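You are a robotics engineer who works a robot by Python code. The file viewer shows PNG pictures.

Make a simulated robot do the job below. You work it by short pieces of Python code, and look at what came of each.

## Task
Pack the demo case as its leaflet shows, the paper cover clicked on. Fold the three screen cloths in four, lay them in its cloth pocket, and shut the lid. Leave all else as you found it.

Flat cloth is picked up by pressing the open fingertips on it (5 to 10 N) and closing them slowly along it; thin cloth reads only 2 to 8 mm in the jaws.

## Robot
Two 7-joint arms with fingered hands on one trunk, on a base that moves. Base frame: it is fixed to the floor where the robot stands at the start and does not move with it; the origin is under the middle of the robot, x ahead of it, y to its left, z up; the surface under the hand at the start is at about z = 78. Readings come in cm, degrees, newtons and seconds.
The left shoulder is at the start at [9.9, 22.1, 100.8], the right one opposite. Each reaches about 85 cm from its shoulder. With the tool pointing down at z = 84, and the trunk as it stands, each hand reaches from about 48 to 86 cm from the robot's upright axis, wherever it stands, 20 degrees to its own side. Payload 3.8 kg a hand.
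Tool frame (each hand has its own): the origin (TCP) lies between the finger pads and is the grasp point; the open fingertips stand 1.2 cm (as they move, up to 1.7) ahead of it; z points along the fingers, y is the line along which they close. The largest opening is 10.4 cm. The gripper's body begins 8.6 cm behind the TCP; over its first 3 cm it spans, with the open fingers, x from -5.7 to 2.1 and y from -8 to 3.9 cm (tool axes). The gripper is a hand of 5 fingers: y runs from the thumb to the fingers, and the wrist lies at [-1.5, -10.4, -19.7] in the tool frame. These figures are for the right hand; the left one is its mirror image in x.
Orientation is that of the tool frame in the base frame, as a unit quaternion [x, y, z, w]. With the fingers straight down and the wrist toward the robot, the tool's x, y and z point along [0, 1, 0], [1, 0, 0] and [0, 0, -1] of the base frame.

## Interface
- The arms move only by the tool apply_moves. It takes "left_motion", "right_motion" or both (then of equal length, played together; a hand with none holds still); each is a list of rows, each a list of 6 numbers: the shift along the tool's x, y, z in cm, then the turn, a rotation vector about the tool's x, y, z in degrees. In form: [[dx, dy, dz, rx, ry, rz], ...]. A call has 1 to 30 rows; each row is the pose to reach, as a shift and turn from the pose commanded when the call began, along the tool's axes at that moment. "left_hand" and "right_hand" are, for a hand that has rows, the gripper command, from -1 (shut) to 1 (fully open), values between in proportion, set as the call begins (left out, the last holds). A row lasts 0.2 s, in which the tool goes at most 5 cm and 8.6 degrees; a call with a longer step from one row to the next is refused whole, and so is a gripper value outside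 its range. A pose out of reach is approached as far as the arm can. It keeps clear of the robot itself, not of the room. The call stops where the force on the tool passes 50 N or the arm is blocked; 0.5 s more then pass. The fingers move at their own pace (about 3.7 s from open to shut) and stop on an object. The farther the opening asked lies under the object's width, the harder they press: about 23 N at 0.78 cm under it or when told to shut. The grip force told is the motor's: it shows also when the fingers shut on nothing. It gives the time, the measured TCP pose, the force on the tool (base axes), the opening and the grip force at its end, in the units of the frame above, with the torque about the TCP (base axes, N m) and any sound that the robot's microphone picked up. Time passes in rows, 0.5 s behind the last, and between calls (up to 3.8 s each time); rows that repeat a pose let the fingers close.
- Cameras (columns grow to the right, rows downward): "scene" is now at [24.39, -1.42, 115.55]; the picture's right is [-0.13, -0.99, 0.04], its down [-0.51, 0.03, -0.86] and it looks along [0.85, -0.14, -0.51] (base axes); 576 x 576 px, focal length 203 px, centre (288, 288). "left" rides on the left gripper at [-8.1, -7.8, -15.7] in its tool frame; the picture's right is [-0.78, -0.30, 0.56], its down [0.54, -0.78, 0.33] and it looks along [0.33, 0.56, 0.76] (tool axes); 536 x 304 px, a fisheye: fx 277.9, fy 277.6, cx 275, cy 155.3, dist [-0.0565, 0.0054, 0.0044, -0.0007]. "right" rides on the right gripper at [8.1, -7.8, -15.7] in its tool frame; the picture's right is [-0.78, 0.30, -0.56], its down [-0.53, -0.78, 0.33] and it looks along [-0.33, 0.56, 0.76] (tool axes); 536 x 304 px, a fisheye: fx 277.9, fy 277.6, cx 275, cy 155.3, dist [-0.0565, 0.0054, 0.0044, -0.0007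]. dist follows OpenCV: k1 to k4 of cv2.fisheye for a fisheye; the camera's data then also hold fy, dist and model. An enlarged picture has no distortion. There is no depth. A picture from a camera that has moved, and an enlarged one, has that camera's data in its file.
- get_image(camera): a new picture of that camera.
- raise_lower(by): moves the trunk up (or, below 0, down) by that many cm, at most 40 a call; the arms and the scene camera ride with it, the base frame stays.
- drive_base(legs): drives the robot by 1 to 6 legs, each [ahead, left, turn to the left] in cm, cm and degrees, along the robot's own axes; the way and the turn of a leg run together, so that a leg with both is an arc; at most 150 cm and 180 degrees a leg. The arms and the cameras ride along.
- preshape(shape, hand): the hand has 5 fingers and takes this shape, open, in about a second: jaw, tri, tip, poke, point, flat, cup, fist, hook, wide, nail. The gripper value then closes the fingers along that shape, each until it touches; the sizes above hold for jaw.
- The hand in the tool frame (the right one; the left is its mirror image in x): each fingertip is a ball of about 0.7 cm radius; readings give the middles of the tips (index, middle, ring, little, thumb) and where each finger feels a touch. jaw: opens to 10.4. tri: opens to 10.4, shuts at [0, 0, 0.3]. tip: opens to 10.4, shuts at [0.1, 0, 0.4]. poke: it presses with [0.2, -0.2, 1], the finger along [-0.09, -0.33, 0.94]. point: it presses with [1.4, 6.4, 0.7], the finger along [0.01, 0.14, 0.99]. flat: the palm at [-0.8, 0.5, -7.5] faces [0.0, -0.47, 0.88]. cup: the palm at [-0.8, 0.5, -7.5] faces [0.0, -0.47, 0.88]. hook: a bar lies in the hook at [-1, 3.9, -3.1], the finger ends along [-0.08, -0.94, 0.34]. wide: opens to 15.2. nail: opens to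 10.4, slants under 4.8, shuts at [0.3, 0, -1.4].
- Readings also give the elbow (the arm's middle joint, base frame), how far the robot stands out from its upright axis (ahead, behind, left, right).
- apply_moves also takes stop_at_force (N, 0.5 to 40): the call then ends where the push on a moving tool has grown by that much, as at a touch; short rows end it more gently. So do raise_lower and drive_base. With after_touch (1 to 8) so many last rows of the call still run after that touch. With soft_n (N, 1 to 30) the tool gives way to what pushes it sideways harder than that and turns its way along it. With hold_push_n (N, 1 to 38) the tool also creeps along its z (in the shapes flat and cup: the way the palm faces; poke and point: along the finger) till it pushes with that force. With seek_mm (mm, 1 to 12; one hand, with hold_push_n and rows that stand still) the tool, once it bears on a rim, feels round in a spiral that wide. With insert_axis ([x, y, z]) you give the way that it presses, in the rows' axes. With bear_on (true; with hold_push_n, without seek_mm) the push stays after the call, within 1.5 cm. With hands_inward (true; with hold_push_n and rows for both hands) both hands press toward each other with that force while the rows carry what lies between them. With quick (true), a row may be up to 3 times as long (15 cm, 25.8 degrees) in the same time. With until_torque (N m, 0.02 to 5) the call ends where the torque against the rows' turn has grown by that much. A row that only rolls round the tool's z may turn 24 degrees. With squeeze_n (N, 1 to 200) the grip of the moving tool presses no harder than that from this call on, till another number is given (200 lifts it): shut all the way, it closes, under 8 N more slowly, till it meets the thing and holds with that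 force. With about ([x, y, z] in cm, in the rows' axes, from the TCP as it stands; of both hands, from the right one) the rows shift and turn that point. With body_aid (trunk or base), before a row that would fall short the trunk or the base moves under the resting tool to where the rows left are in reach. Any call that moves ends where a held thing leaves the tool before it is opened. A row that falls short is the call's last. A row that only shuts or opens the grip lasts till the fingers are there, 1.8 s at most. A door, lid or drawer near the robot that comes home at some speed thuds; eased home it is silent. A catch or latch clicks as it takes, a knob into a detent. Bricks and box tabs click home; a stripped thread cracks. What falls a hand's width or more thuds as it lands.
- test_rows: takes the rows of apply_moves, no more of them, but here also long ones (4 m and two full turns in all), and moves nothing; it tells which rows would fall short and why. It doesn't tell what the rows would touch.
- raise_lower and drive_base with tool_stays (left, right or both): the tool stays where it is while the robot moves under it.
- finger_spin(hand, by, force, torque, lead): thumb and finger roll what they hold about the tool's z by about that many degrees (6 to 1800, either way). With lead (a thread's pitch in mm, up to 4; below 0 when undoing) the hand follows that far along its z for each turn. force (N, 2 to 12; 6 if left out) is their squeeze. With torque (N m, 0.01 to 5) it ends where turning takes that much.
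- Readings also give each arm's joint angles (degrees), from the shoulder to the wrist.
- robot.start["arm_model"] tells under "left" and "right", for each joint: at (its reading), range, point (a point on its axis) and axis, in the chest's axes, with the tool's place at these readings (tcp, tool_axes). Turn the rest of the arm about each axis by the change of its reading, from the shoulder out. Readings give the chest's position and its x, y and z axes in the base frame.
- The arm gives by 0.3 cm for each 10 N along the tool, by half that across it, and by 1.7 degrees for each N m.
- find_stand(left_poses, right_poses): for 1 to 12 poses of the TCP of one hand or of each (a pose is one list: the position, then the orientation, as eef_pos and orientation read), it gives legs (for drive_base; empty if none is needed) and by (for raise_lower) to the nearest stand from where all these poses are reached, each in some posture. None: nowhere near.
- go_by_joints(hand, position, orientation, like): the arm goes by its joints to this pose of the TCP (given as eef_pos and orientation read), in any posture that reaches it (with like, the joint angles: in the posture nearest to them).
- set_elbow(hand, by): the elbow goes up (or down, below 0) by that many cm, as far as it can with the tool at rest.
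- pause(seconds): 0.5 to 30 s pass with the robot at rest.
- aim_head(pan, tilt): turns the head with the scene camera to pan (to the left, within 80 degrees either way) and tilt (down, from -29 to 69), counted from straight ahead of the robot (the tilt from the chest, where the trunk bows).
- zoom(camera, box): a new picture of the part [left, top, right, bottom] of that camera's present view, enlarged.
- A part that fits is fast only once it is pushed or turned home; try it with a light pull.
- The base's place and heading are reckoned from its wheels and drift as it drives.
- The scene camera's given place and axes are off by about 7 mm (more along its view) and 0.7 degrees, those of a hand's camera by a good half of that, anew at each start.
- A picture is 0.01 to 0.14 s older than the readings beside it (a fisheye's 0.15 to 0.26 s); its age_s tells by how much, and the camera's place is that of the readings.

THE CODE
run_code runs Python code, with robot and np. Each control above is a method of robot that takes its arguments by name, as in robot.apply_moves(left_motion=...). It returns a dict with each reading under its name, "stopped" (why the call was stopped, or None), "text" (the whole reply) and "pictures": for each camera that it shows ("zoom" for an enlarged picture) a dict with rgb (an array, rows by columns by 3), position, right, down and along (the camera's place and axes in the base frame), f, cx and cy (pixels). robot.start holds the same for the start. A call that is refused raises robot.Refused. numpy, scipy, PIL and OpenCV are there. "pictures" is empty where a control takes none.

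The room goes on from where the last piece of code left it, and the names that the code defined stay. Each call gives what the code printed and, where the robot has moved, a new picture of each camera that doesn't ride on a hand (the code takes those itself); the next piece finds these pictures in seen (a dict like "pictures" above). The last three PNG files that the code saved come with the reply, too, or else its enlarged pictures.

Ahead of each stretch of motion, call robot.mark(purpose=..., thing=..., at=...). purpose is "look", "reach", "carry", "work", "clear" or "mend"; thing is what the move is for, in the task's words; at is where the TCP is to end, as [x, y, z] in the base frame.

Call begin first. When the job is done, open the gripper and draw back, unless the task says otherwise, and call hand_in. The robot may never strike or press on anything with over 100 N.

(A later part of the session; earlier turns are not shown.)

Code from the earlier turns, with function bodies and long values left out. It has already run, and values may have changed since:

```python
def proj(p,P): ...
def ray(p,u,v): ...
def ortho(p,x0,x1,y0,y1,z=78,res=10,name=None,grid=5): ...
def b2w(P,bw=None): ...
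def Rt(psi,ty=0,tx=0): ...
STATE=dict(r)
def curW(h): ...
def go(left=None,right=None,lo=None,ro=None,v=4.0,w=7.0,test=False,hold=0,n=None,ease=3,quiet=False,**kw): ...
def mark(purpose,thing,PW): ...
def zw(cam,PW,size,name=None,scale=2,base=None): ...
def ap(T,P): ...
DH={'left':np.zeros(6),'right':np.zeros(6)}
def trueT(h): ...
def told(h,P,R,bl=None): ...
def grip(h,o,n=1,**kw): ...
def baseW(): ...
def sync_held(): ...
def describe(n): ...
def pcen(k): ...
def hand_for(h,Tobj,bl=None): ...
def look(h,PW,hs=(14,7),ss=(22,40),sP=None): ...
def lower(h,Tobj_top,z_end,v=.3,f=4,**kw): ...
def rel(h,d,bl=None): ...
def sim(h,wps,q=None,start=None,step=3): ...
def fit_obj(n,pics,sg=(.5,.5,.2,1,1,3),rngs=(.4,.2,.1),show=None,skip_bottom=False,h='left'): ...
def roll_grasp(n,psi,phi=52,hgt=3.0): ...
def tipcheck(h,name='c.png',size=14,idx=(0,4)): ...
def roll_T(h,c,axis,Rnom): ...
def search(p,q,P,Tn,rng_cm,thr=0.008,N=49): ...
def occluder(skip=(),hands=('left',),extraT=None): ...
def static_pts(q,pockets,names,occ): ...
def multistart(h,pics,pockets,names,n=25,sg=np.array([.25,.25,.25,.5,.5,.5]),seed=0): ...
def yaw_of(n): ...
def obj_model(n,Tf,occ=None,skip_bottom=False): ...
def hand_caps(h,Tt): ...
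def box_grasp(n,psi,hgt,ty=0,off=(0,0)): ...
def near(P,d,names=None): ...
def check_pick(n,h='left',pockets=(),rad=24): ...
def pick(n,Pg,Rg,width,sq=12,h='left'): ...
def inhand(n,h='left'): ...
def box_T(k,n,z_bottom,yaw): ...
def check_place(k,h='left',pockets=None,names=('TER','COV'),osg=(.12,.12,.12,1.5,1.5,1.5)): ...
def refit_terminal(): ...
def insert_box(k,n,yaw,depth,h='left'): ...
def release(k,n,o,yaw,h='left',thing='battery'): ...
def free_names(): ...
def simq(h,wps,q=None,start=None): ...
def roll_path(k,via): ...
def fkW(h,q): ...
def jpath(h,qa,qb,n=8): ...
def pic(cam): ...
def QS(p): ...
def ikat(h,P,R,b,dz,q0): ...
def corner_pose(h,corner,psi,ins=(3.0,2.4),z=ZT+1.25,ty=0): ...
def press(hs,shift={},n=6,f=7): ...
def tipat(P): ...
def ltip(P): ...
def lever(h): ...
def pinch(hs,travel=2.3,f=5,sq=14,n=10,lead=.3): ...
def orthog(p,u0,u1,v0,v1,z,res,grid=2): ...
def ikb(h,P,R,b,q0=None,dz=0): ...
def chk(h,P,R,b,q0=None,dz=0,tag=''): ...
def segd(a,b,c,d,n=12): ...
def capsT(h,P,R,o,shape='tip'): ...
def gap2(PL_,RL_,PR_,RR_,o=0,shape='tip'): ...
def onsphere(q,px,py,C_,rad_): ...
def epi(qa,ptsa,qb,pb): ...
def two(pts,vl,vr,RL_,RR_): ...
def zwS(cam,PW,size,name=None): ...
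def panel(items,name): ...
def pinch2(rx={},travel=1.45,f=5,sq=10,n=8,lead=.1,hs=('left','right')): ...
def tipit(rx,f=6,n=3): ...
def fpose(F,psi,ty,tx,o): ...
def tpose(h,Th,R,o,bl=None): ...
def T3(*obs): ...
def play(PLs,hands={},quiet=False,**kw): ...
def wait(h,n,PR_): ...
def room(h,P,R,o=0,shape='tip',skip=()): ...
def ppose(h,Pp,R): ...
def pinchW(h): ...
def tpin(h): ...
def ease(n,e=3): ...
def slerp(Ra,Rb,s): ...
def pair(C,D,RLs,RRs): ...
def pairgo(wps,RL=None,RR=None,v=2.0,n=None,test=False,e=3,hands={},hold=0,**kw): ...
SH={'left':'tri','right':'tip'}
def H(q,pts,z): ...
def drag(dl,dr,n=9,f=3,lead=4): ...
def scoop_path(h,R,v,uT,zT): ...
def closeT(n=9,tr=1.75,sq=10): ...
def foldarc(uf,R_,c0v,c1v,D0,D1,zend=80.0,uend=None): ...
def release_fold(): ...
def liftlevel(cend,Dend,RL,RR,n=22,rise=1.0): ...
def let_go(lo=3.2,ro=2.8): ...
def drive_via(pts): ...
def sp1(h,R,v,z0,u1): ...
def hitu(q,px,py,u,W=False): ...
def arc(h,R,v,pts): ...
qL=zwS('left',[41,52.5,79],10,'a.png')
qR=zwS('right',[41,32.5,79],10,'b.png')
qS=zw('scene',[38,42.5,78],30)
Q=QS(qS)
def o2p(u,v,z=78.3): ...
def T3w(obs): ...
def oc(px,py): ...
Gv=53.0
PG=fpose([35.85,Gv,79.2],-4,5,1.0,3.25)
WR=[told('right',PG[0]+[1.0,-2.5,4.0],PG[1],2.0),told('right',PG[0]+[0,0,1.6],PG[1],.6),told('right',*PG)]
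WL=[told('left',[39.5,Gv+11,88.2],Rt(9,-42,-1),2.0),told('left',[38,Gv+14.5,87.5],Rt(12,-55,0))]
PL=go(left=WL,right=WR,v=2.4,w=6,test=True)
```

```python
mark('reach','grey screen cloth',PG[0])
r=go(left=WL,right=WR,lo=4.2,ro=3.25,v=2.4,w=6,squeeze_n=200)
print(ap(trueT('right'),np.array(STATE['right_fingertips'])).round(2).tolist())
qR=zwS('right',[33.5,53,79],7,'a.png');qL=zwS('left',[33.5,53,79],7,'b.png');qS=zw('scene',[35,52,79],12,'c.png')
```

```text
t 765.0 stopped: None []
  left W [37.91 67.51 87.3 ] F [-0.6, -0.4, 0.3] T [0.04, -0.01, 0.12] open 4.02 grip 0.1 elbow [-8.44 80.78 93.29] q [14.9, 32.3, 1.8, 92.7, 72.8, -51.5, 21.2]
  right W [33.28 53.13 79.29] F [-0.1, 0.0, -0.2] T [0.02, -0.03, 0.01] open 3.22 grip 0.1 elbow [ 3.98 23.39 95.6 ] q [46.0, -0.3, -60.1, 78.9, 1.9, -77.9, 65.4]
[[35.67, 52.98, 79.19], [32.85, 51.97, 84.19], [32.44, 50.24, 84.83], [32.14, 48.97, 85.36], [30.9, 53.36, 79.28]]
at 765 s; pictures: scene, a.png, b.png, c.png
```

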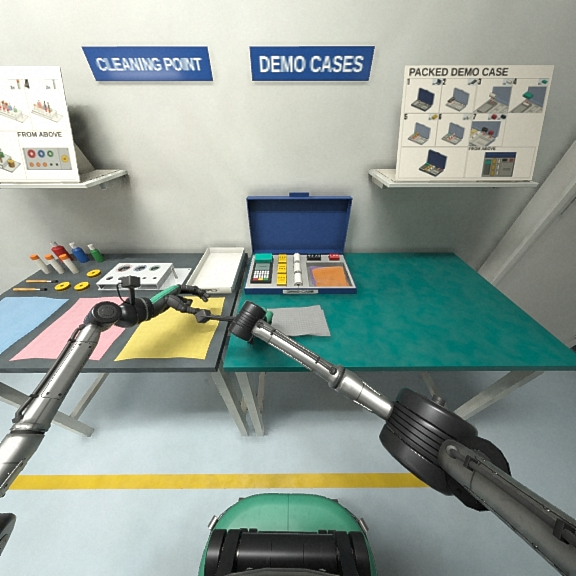

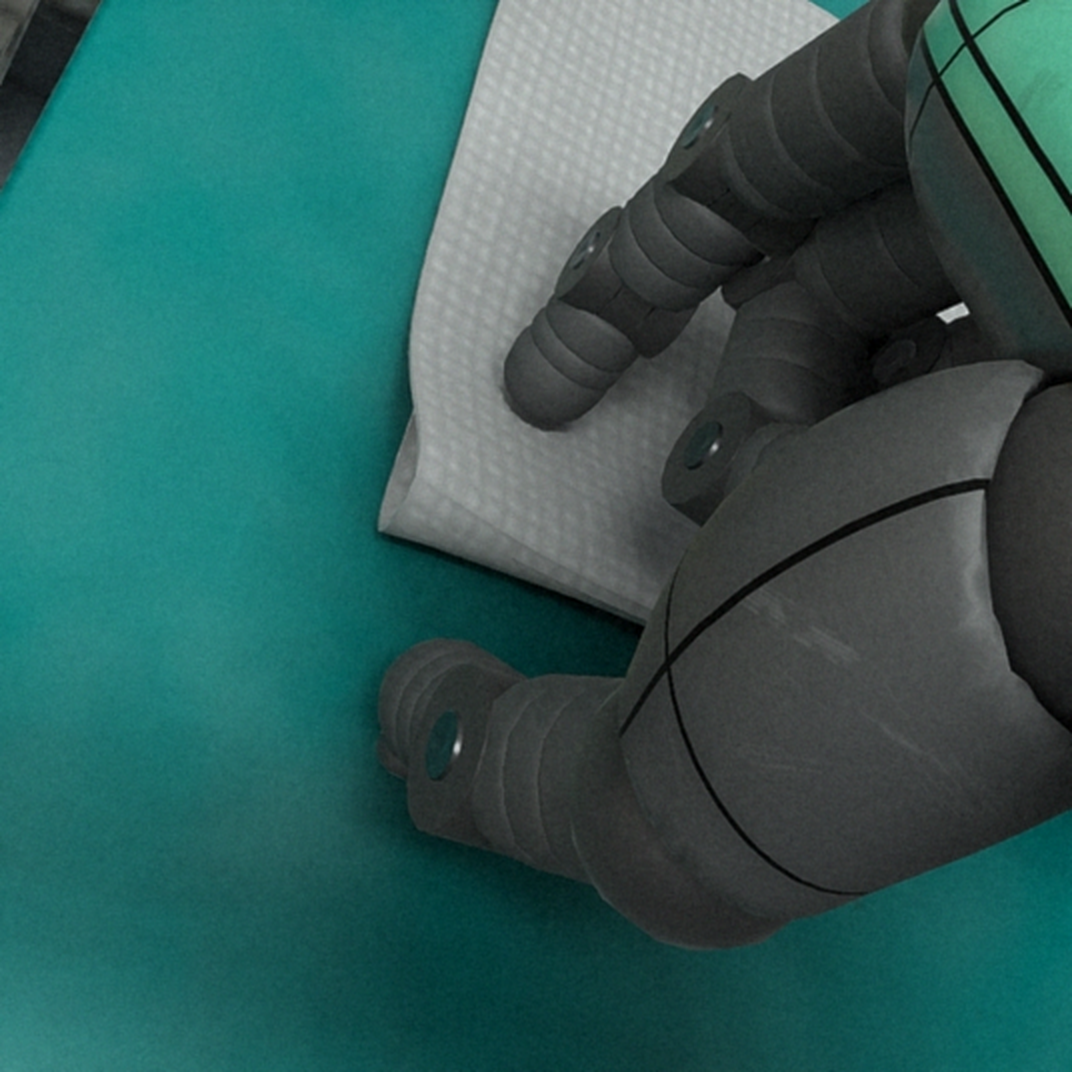

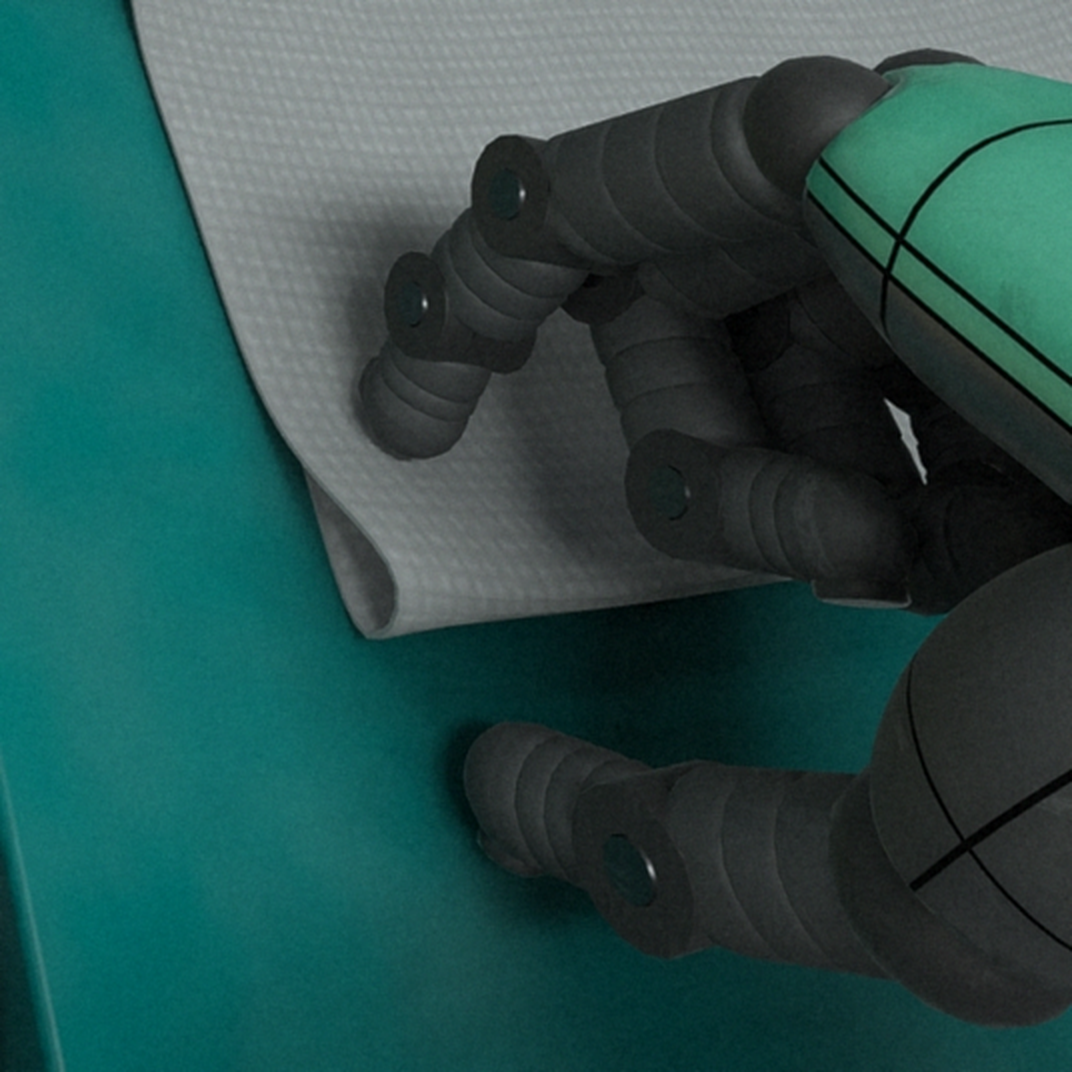

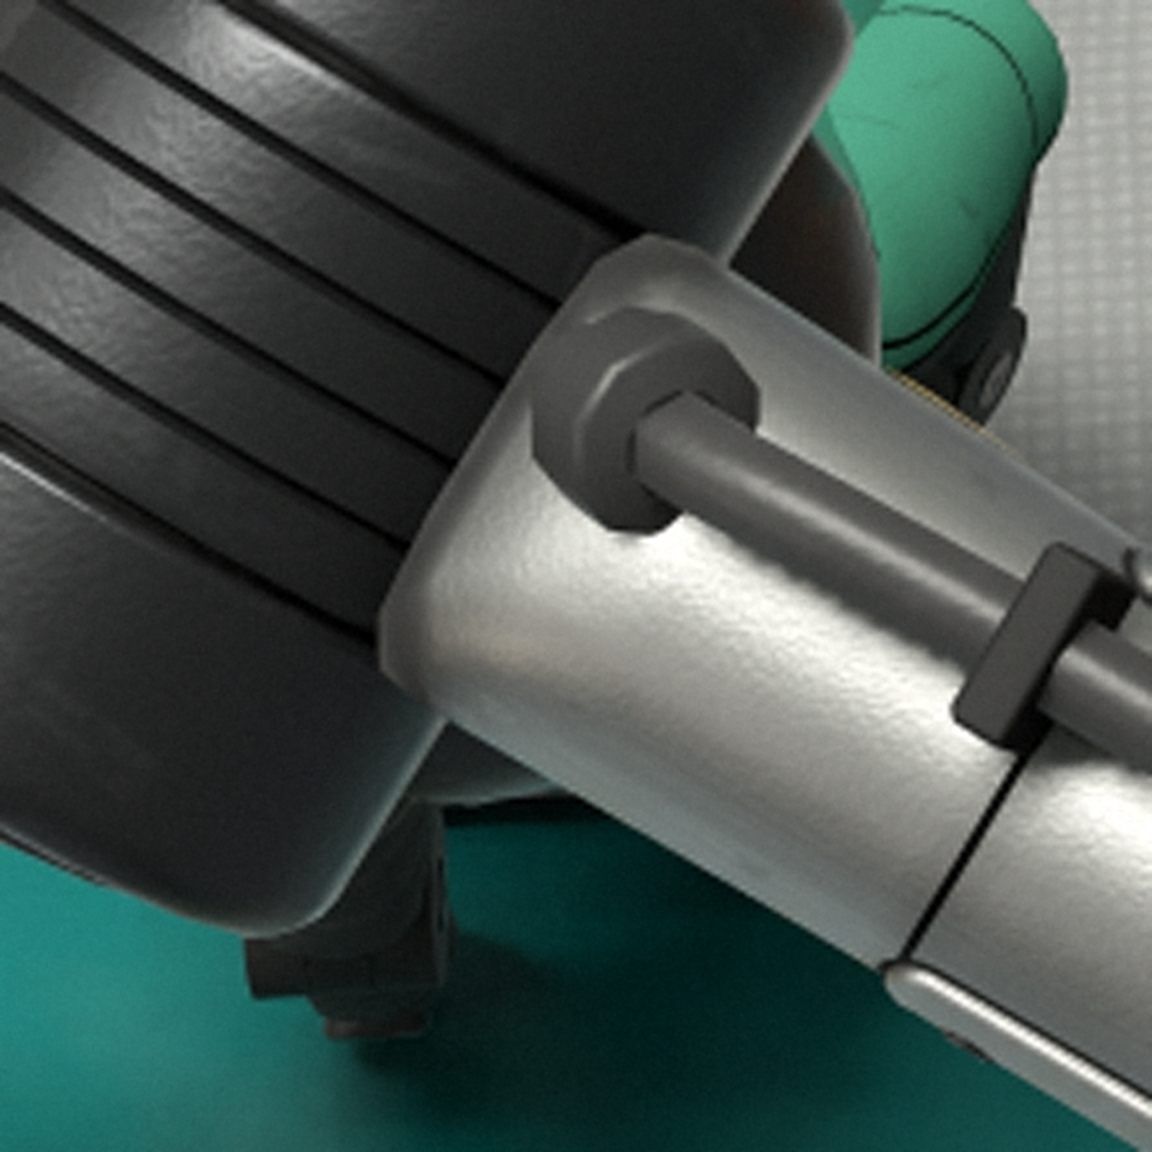

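```python
mark('reach','grey screen cloth',curW('right')[0]+[1.45,0,-.2])
r=press(('right',),n=5,f=4)
r=pinch2({'right':-.2},travel=1.45,f=4,sq=10,n=9,lead=.1,hs=('right',))
qR=zwS('right',[34.5,53,79],6,'a.png');qL=zwS('left',[34.5,53,79],6,'b.png')
```

```text
t 766.2 stopped: None [('left_mean force', [-0.52, -0.48, 0.4]), ('right_mean force', [-0.09, -0.45, 2.24]), ('right_touch', [None, None, None, None, [-0.46, -2.64, 1.15]])]
  right W [33.35 53.22 79.05] F [0.0, -0.9, 3.8] T [-0.07, 0.1, 0.02] open 3.32 grip 0.0 elbow [ 3.92 23.51 95.61] q [46.0, -0.6, -60.1, 78.2, 1.8, -77.4, 65.4]
t 768.5 stopped: None [('left_mean force', [-0.55, -0.39, 0.42]), ('right_mean force', [-0.34, -0.54, 3.85]), ('right_touch', [None, None, None, None, [-0.2, -1.15, 1.15]])]
  right W [34.76 53.09 79.04] F [-0.6, -1.6, 3.8] T [0.01, -0.01, 0.02] open 0.0 grip 10.0 elbow [ 4.49 23.97 96.19] q [47.3, -1.5, -59.3, 74.9, 2.5, -75.6, 64.3]
[[35.36 53.28 78.94]
 [33.96 53.28 78.9 ]]
at 769 s; pictures: scene, a.png, b.png
```

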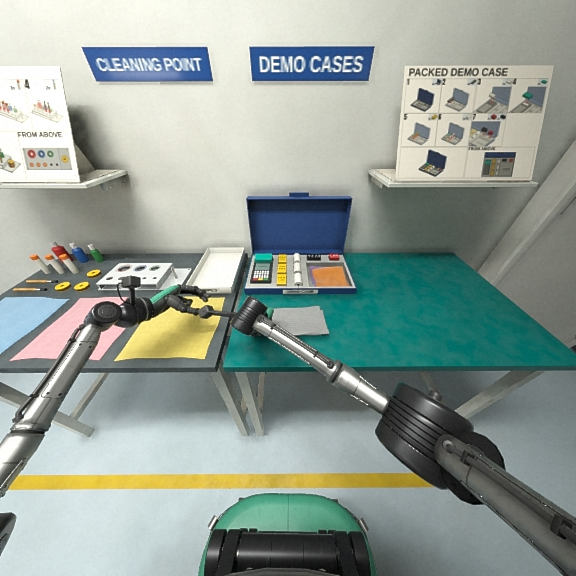

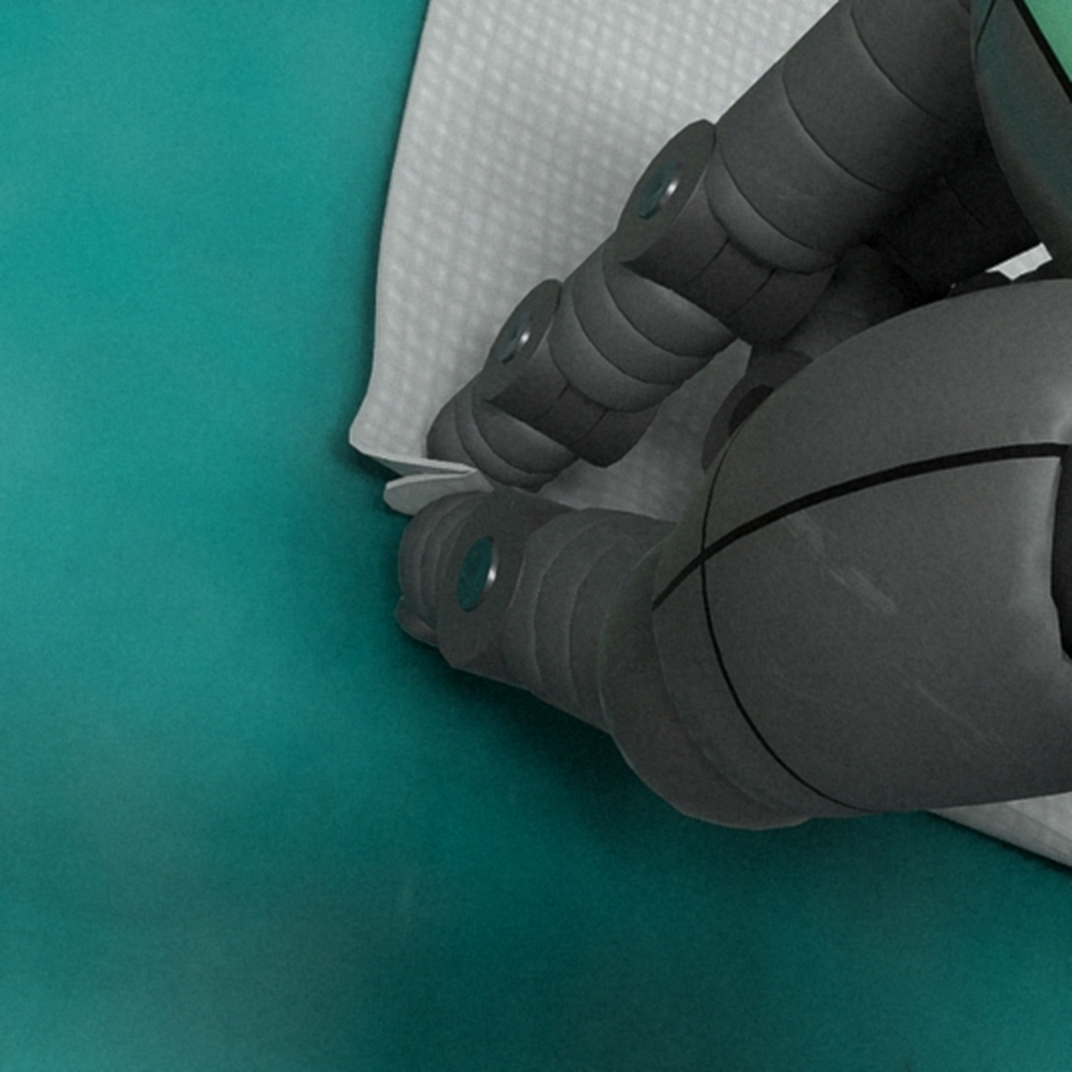

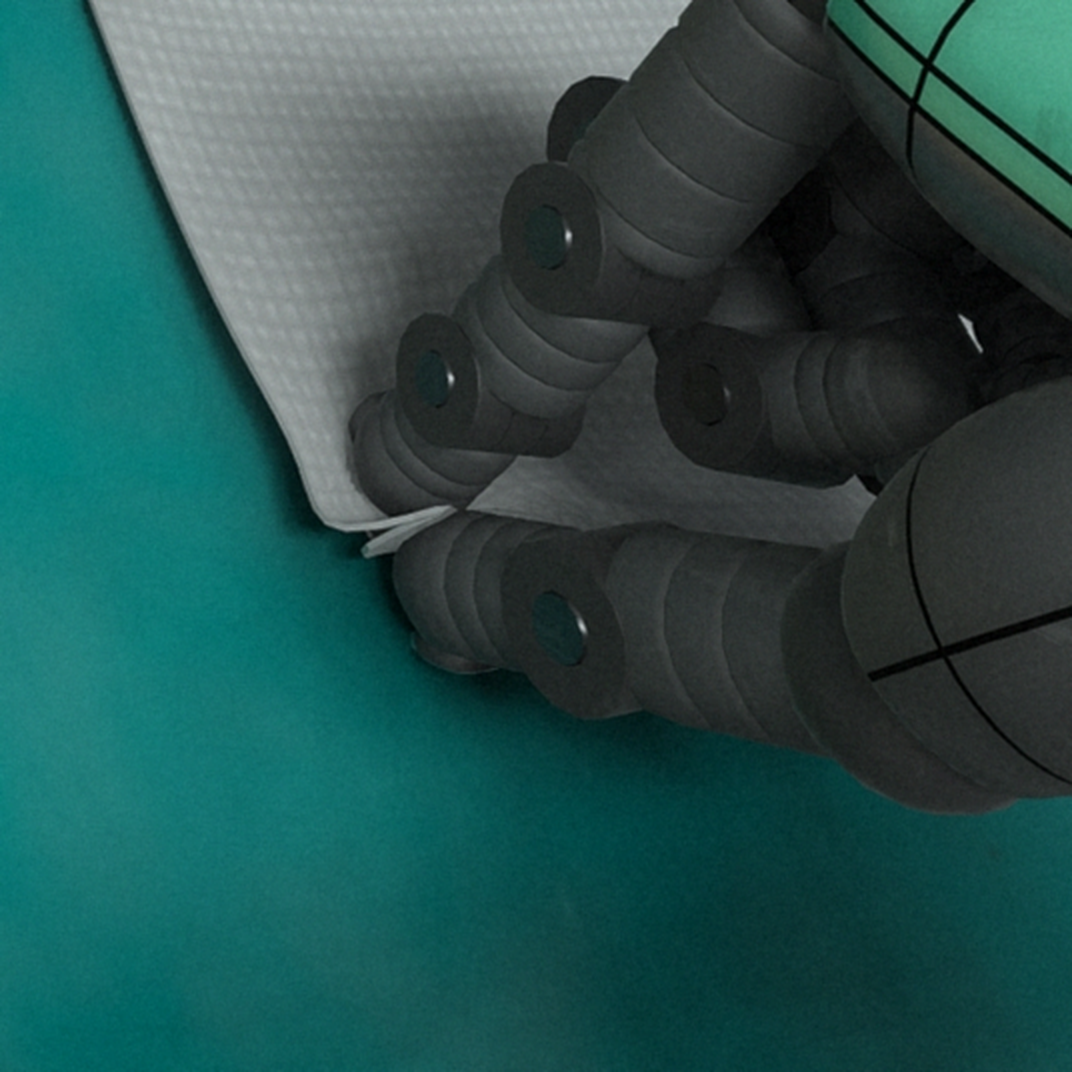

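```python
p,R=curW('right')
WR=[(p+[.15,0,2.0],R,1.0),told('right',[38.0,Gv,92.6],Rt(0,20,0))]
WL=[told('left',[38,Gv+11,87.5],Rt(12,-55,0))]
PL=go(left=WL,right=WR,v=1.3,w=5,test=True)
print([round(float(gap2(PL['left'][0][i],PL['left'][1][i],PL['right'][0][i],PL['right'][1][i],3.5,'tri')[0]),1) for i in range(len(PL['left'][0]))])
mark('carry','grey screen cloth',WR[-1][0])
r=go(left=WL,right=WR,v=1.3,w=5,hold=1)
qR=zwS('right',[39,53,87],12,'a.png');qL=zwS('left',[39,52,86],12,'b.png');qS=zw('scene',[38,48,85],22,'c.png')
```

```text
13 rows: every row is in reach
left 
[8.8, 8.8, 8.2, 8.0, 7.9, 8.1, 8.3, 8.7, 9.0, 8.8, 8.8, 8.9, 9.0]
t 771.9 stopped: None []
  left W [37.97 63.97 87.15] F [-0.6, -0.2, 0.5] T [0.05, 0.02, 0.08] open 4.02 grip 0.1 elbow [-8.49 79.55 92.5 ] q [14.7, 29.9, -1.1, 95.8, 67.0, -49.5, 26.7]
  right W [37.86 53.05 92.08] F [0.2, 0.0, -0.4] T [0.03, 0.0, 0.02] open 0.0 grip 9.9 elbow [ 6.79 22.05 98.49] q [52.9, 1.5, -46.3, 84.9, 17.7, -77.6, 56.3]
at 772 s; pictures: scene, a.png, b.png, c.png
```

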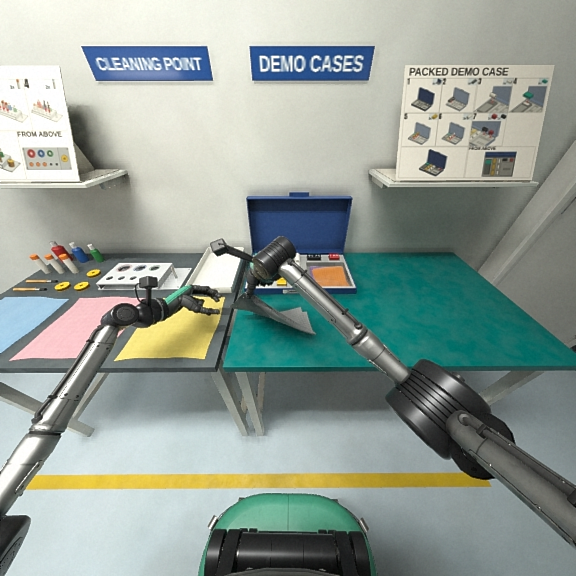

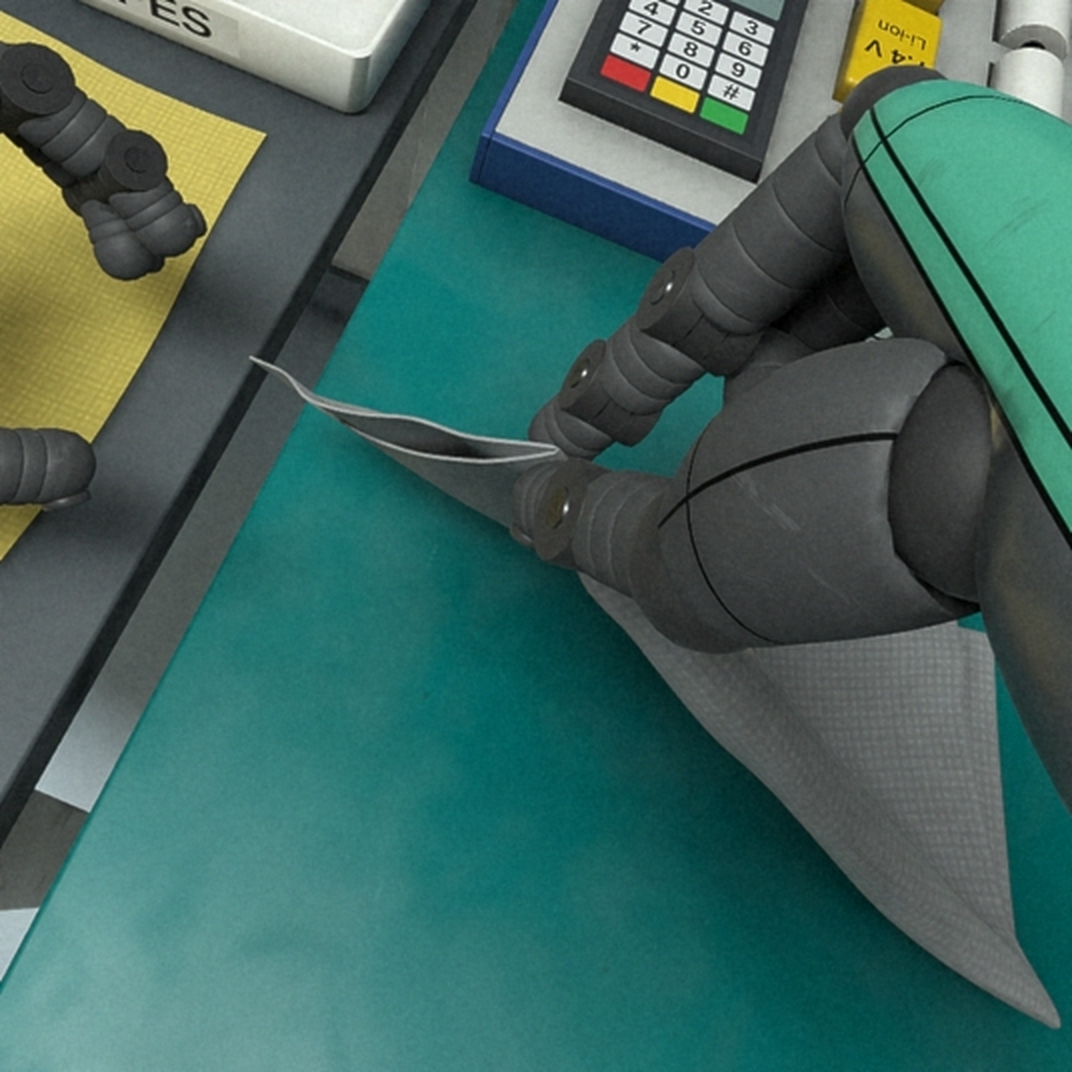

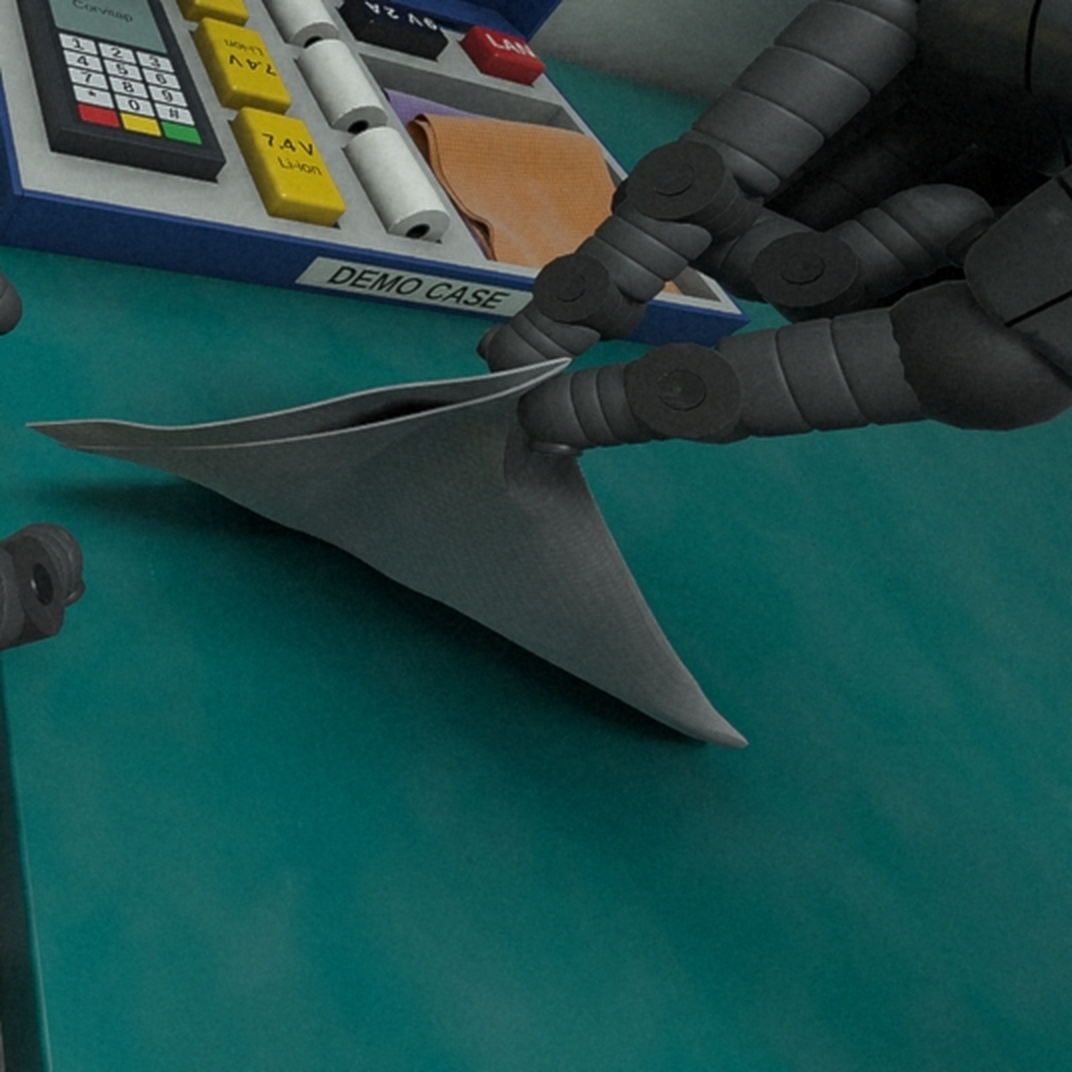

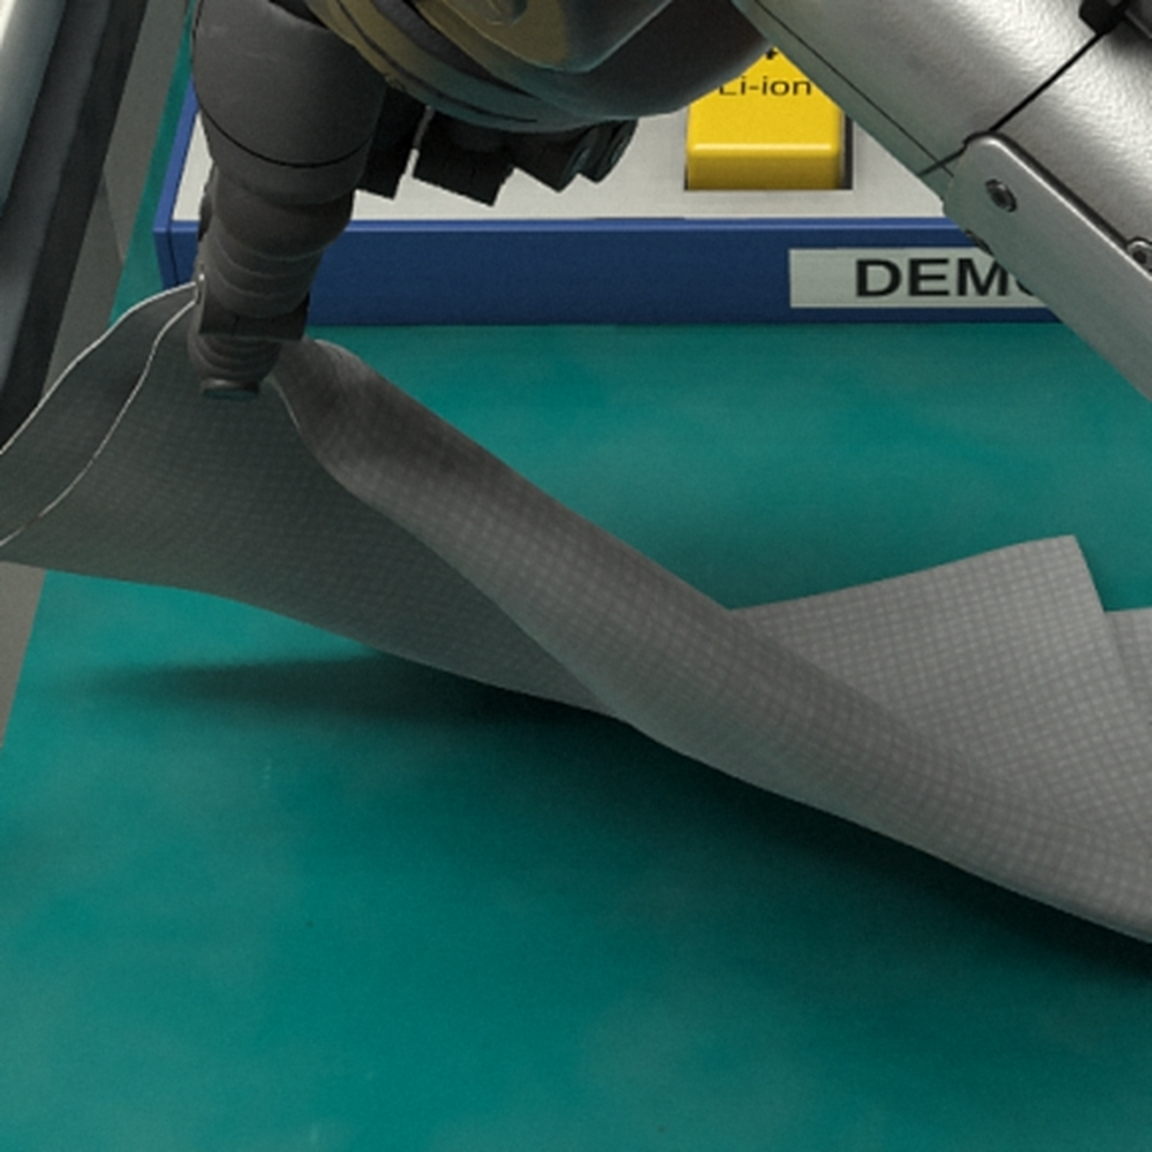

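```python
X=T3((qR,250,357),(qL,27,425))
qR=zwS('right',X+[0,-2,.5],6,'a.png');qL=zwS('left',X+[0,-2,.5],6,'b.png');qS=zw('scene',X+[0,-3,1],12,'c.png')
```

```text
[40.51 61.3  83.72] [0.01 0.01]
at 772 s; pictures: a.png, b.png, c.png
```

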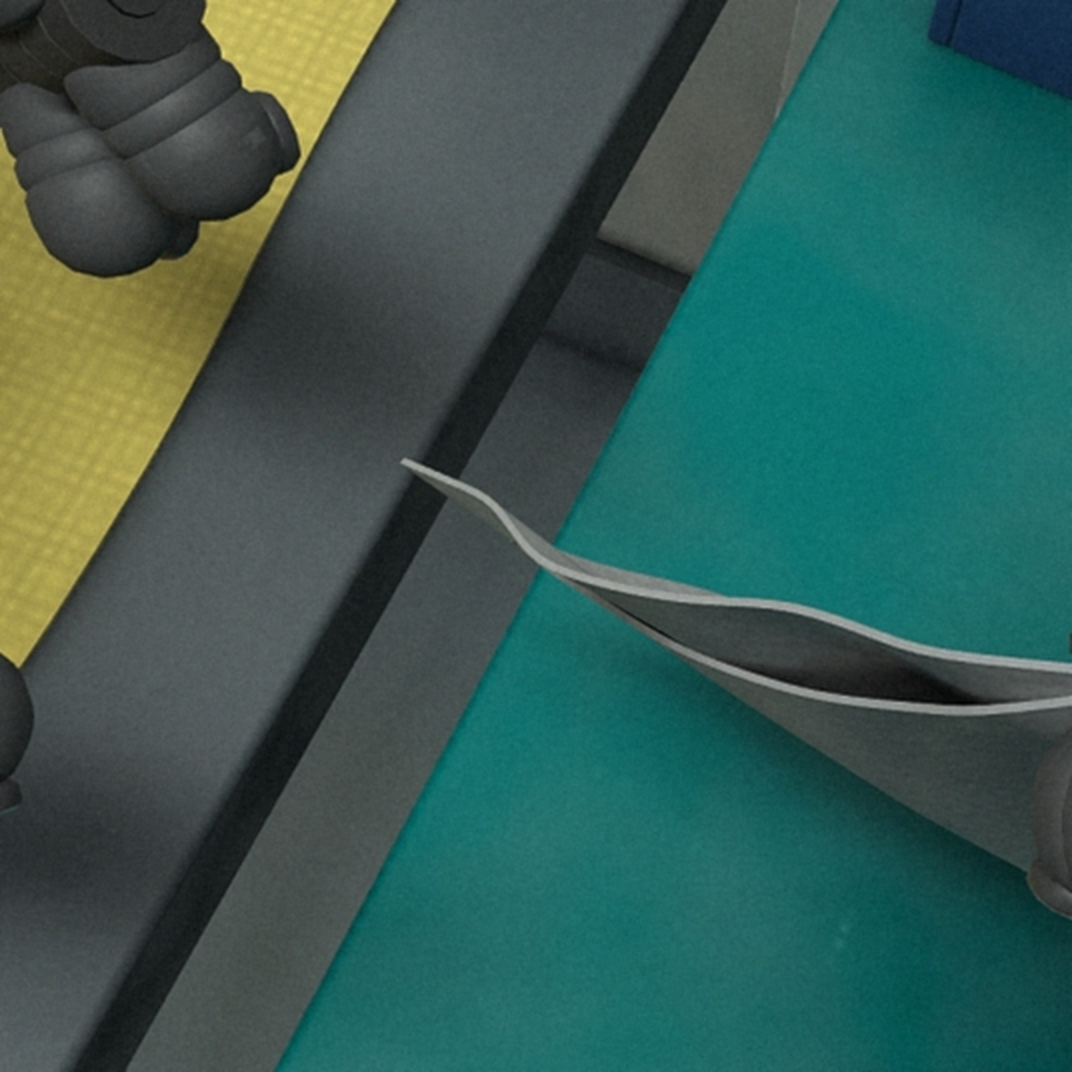

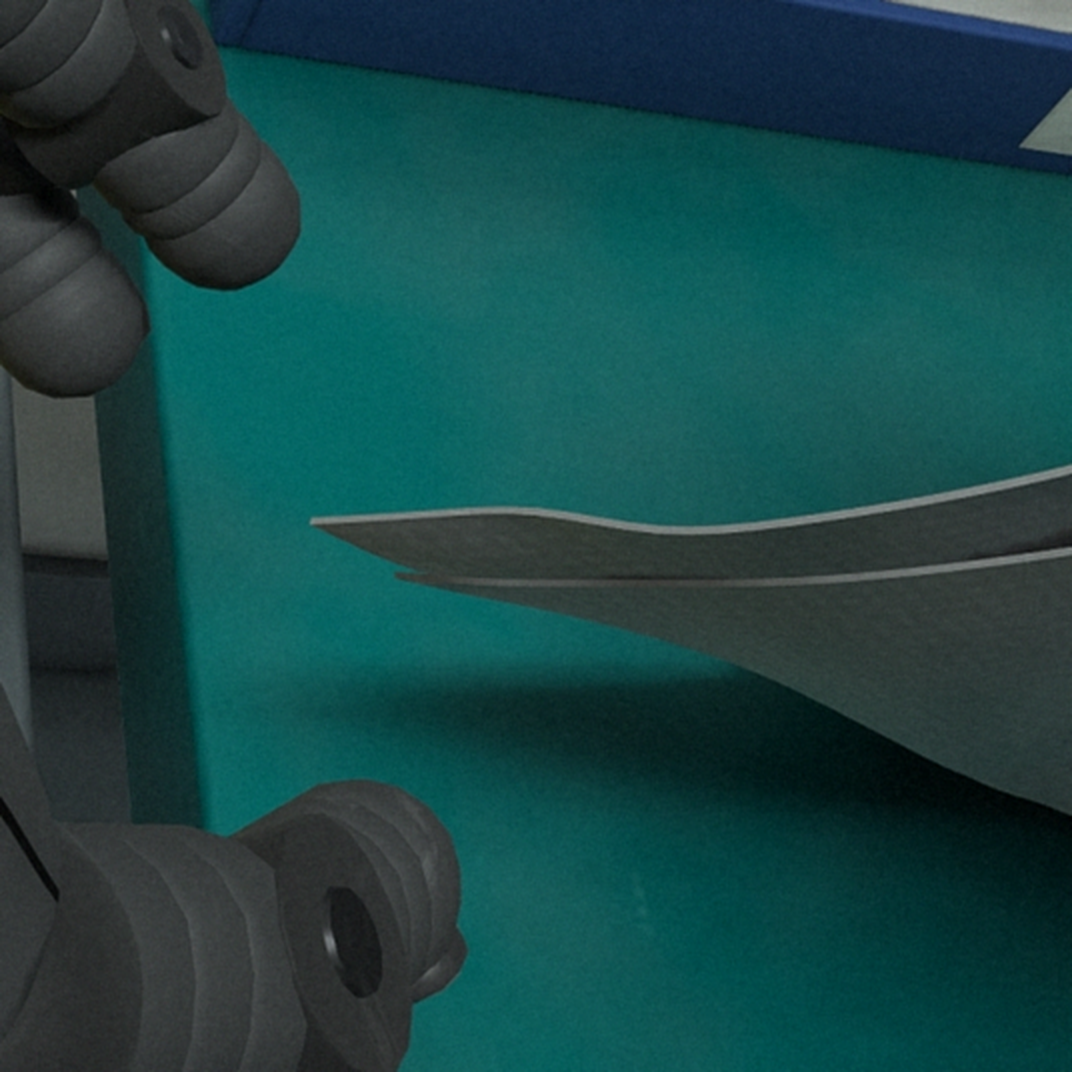

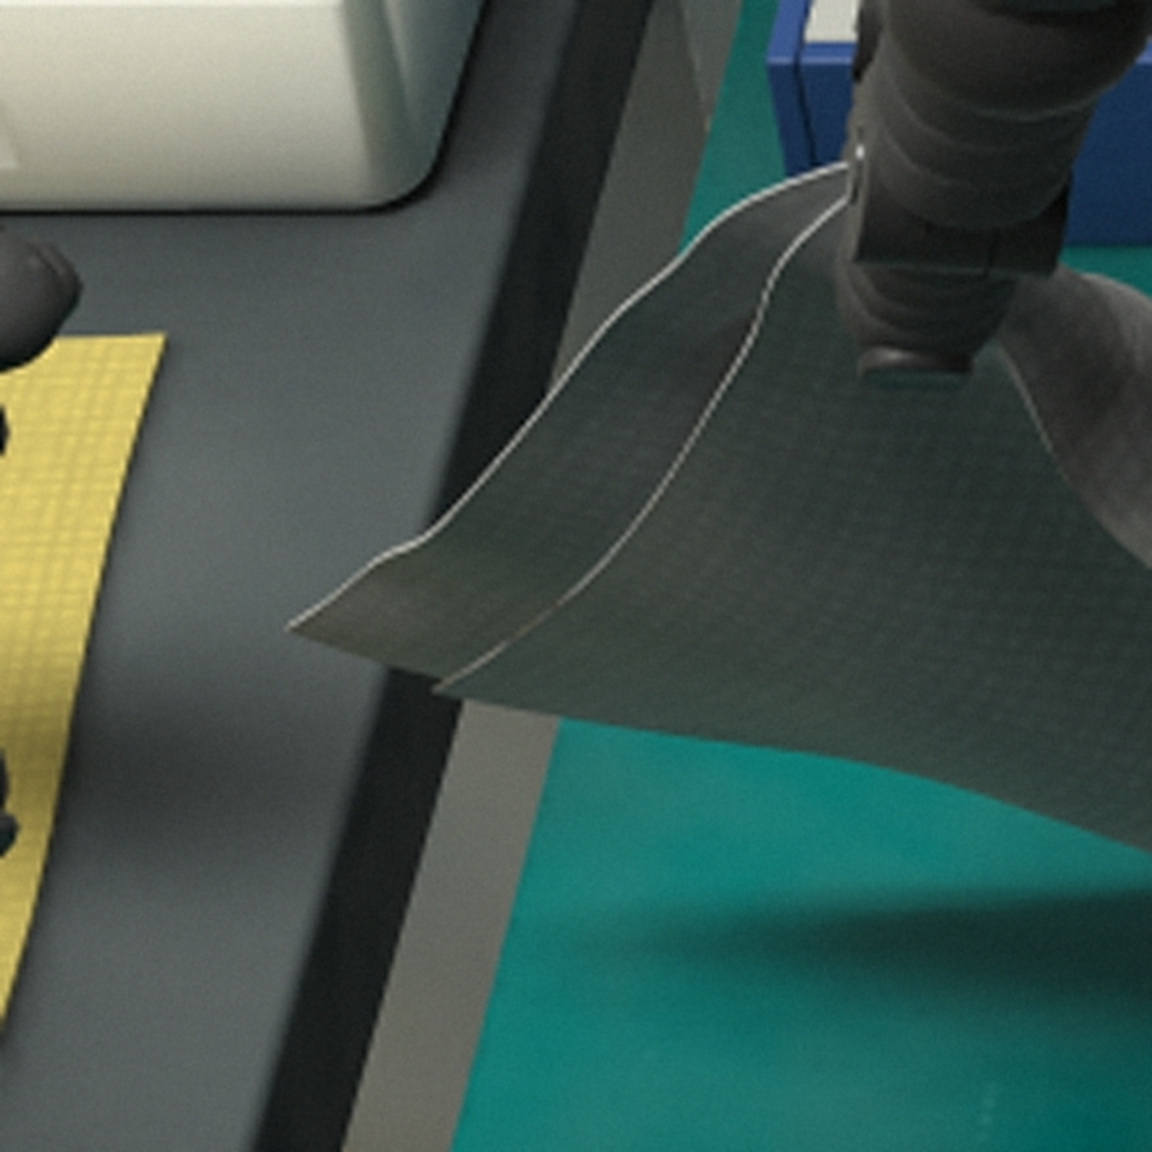

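```python
A1=T3((qR,403,461),(qL,311,521));A2=T3((qS,288,628),(qL,311,521));A3=T3((qS,288,628),(qR,403,461))
B2=T3((qS,435,690),(qL,395,576))
epi.off=0
def signed(qa,a_,qb,pb):
    n_=np.cross(ray(qa,a_[0]/2,a_[1]/2),ray(qb,pb[0]/2,pb[1]/2));return (qb['position']-qa['position'])@n_/np.linalg.norm(n_)
epi.off=signed(qL,(311,521),qS,(288,628));print(epi.off)
topB=[(395,576),(560,581),(750,582),(900,573),(1072,552)]
topA=[(311,521),(520,511),(680,530),(850,513),(1072,469)]
bot=[(395,576),(560,612),(700,657),(850,718),(1072,815)]
for nm,L_,pts in(('topB',topB,[(560,603),(630,535),(700,425),(765,295)]),('topA',topA,[(380,561),(430,535),(540,410),(670,268)]),('bot',bot,[(560,716),(700,742),(860,764),(1000,800)])):
    for pb in pts:
        e=epi(qL,L_,qS,pb);print(nm,pb,round(e[0],2),b2w(e[1]).round(2),e[2].round(0))
epi.off=0
for pa in[(660,635),(760,681),(870,704)]:
    e=epi(qL,topB,qR,pa);print('topB R',round(e[0],2),b2w(e[1]).round(2),e[2].round(0))
PINCH={'left':np.array([-.05,.05,.55]),'right':np.array([0,-.15,.45])}
print(pinchW('right'),pinchW('left'))
```

```text
[40.53 61.31 83.7 ] [0. 0.]
[40.48 61.37 83.92] [0.08 0.08]
[40.33 61.23 84.19] [0.03 0.03]
[40.48 60.05 82.99] [0.08 0.08]
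0.1547676877954071
topB (560, 603) 0.01 [39.13 58.1  85.62] [702. 582.]
topB (630, 535) 0.01 [38.41 57.03 87.27] [909. 572.]
topB (700, 425) 0.48 [38.18 56.18 88.62] [1072.  552.]
topB (765, 295) 1.81 [38.79 55.79 88.85] [1072.  552.]
topA (380, 561) 0.01 [39.71 59.97 85.65] [520. 511.]
topA (430, 535) 0.0 [38.98 59.15 86.73] [664. 528.]
topA (540, 410) 0.0 [38.12 57.52 89.21] [994. 484.]
topA (670, 268) 1.19 [38.79 56.48 89.6 ] [1072.  469.]
bot (560, 716) 0.01 [40.84 58.96 82.21] [453. 589.]
bot (700, 742) 0.0 [41.11 57.65 81.51] [527. 605.]
bot (860, 764) 0.0 [40.01 55.71 82.33] [730. 669.]
bot (1000, 800) 0.02 [39.55 54.23 82.26] [850. 718.]
topB R 0.01 [39.15 57.83 85.46] [722. 582.]
topB R 0.0 [38.44 56.64 87.2 ] [943. 568.]
topB R 0.0 [38.63 55.61 87.22] [1029.  557.]
[37.82 53.2  91.96] [38.22 63.56 87.18]
at 772 s; pictures: none, as the robot has not moved
```

```python
WR=[told('right',[37.8,50.5,99.5],Rt(2,30,1),3),told('right',[37.5,45.5,106.8],Rt(5,42,3))]
WL=[told('left',[37.5,63,94.5],Rt(10,-53,0),3),told('left',[37,60,101.5],Rt(8,-52,0))]
PL=go(left=WL,right=WR,v=1.3,w=5,test=True)
print([round(float(gap2(PL['left'][0][i],PL['left'][1][i],PL['right'][0][i],PL['right'][1][i],3.5,'tri')[0]),1) for i in range(len(PL['left'][0]))])
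for h in PL: chk(h,PL[h][0][-1],PL[h][1][-1],baseW()[:2])
qS=zw('scene',[40,37,79],16,'a.png')
```

```text
15 rows: every row is in reach
left 
[9.0, 9.1, 9.4, 9.6, 9.9, 10.2, 10.4, 10.7, 11.0, 11.2, 11.5, 11.7, 11.9, 12.1, 12.2]
 l [ 36.9  60.  101.2] [ 29.  44. -11. 109.  67. -58.  50.] err 0.00 m 35 elb [-4. 85. 99.] wr [ 24.  75. 112.] d 41
 r [ 37.4  45.5 106.5] [ 64.  28. -45. 101.  54. -66.  64.] err 0.00 m 43 elb [  8.   9. 104.] wr [ 27.  31. 120.] d 44
at 772 s; pictures: scene, a.png
```

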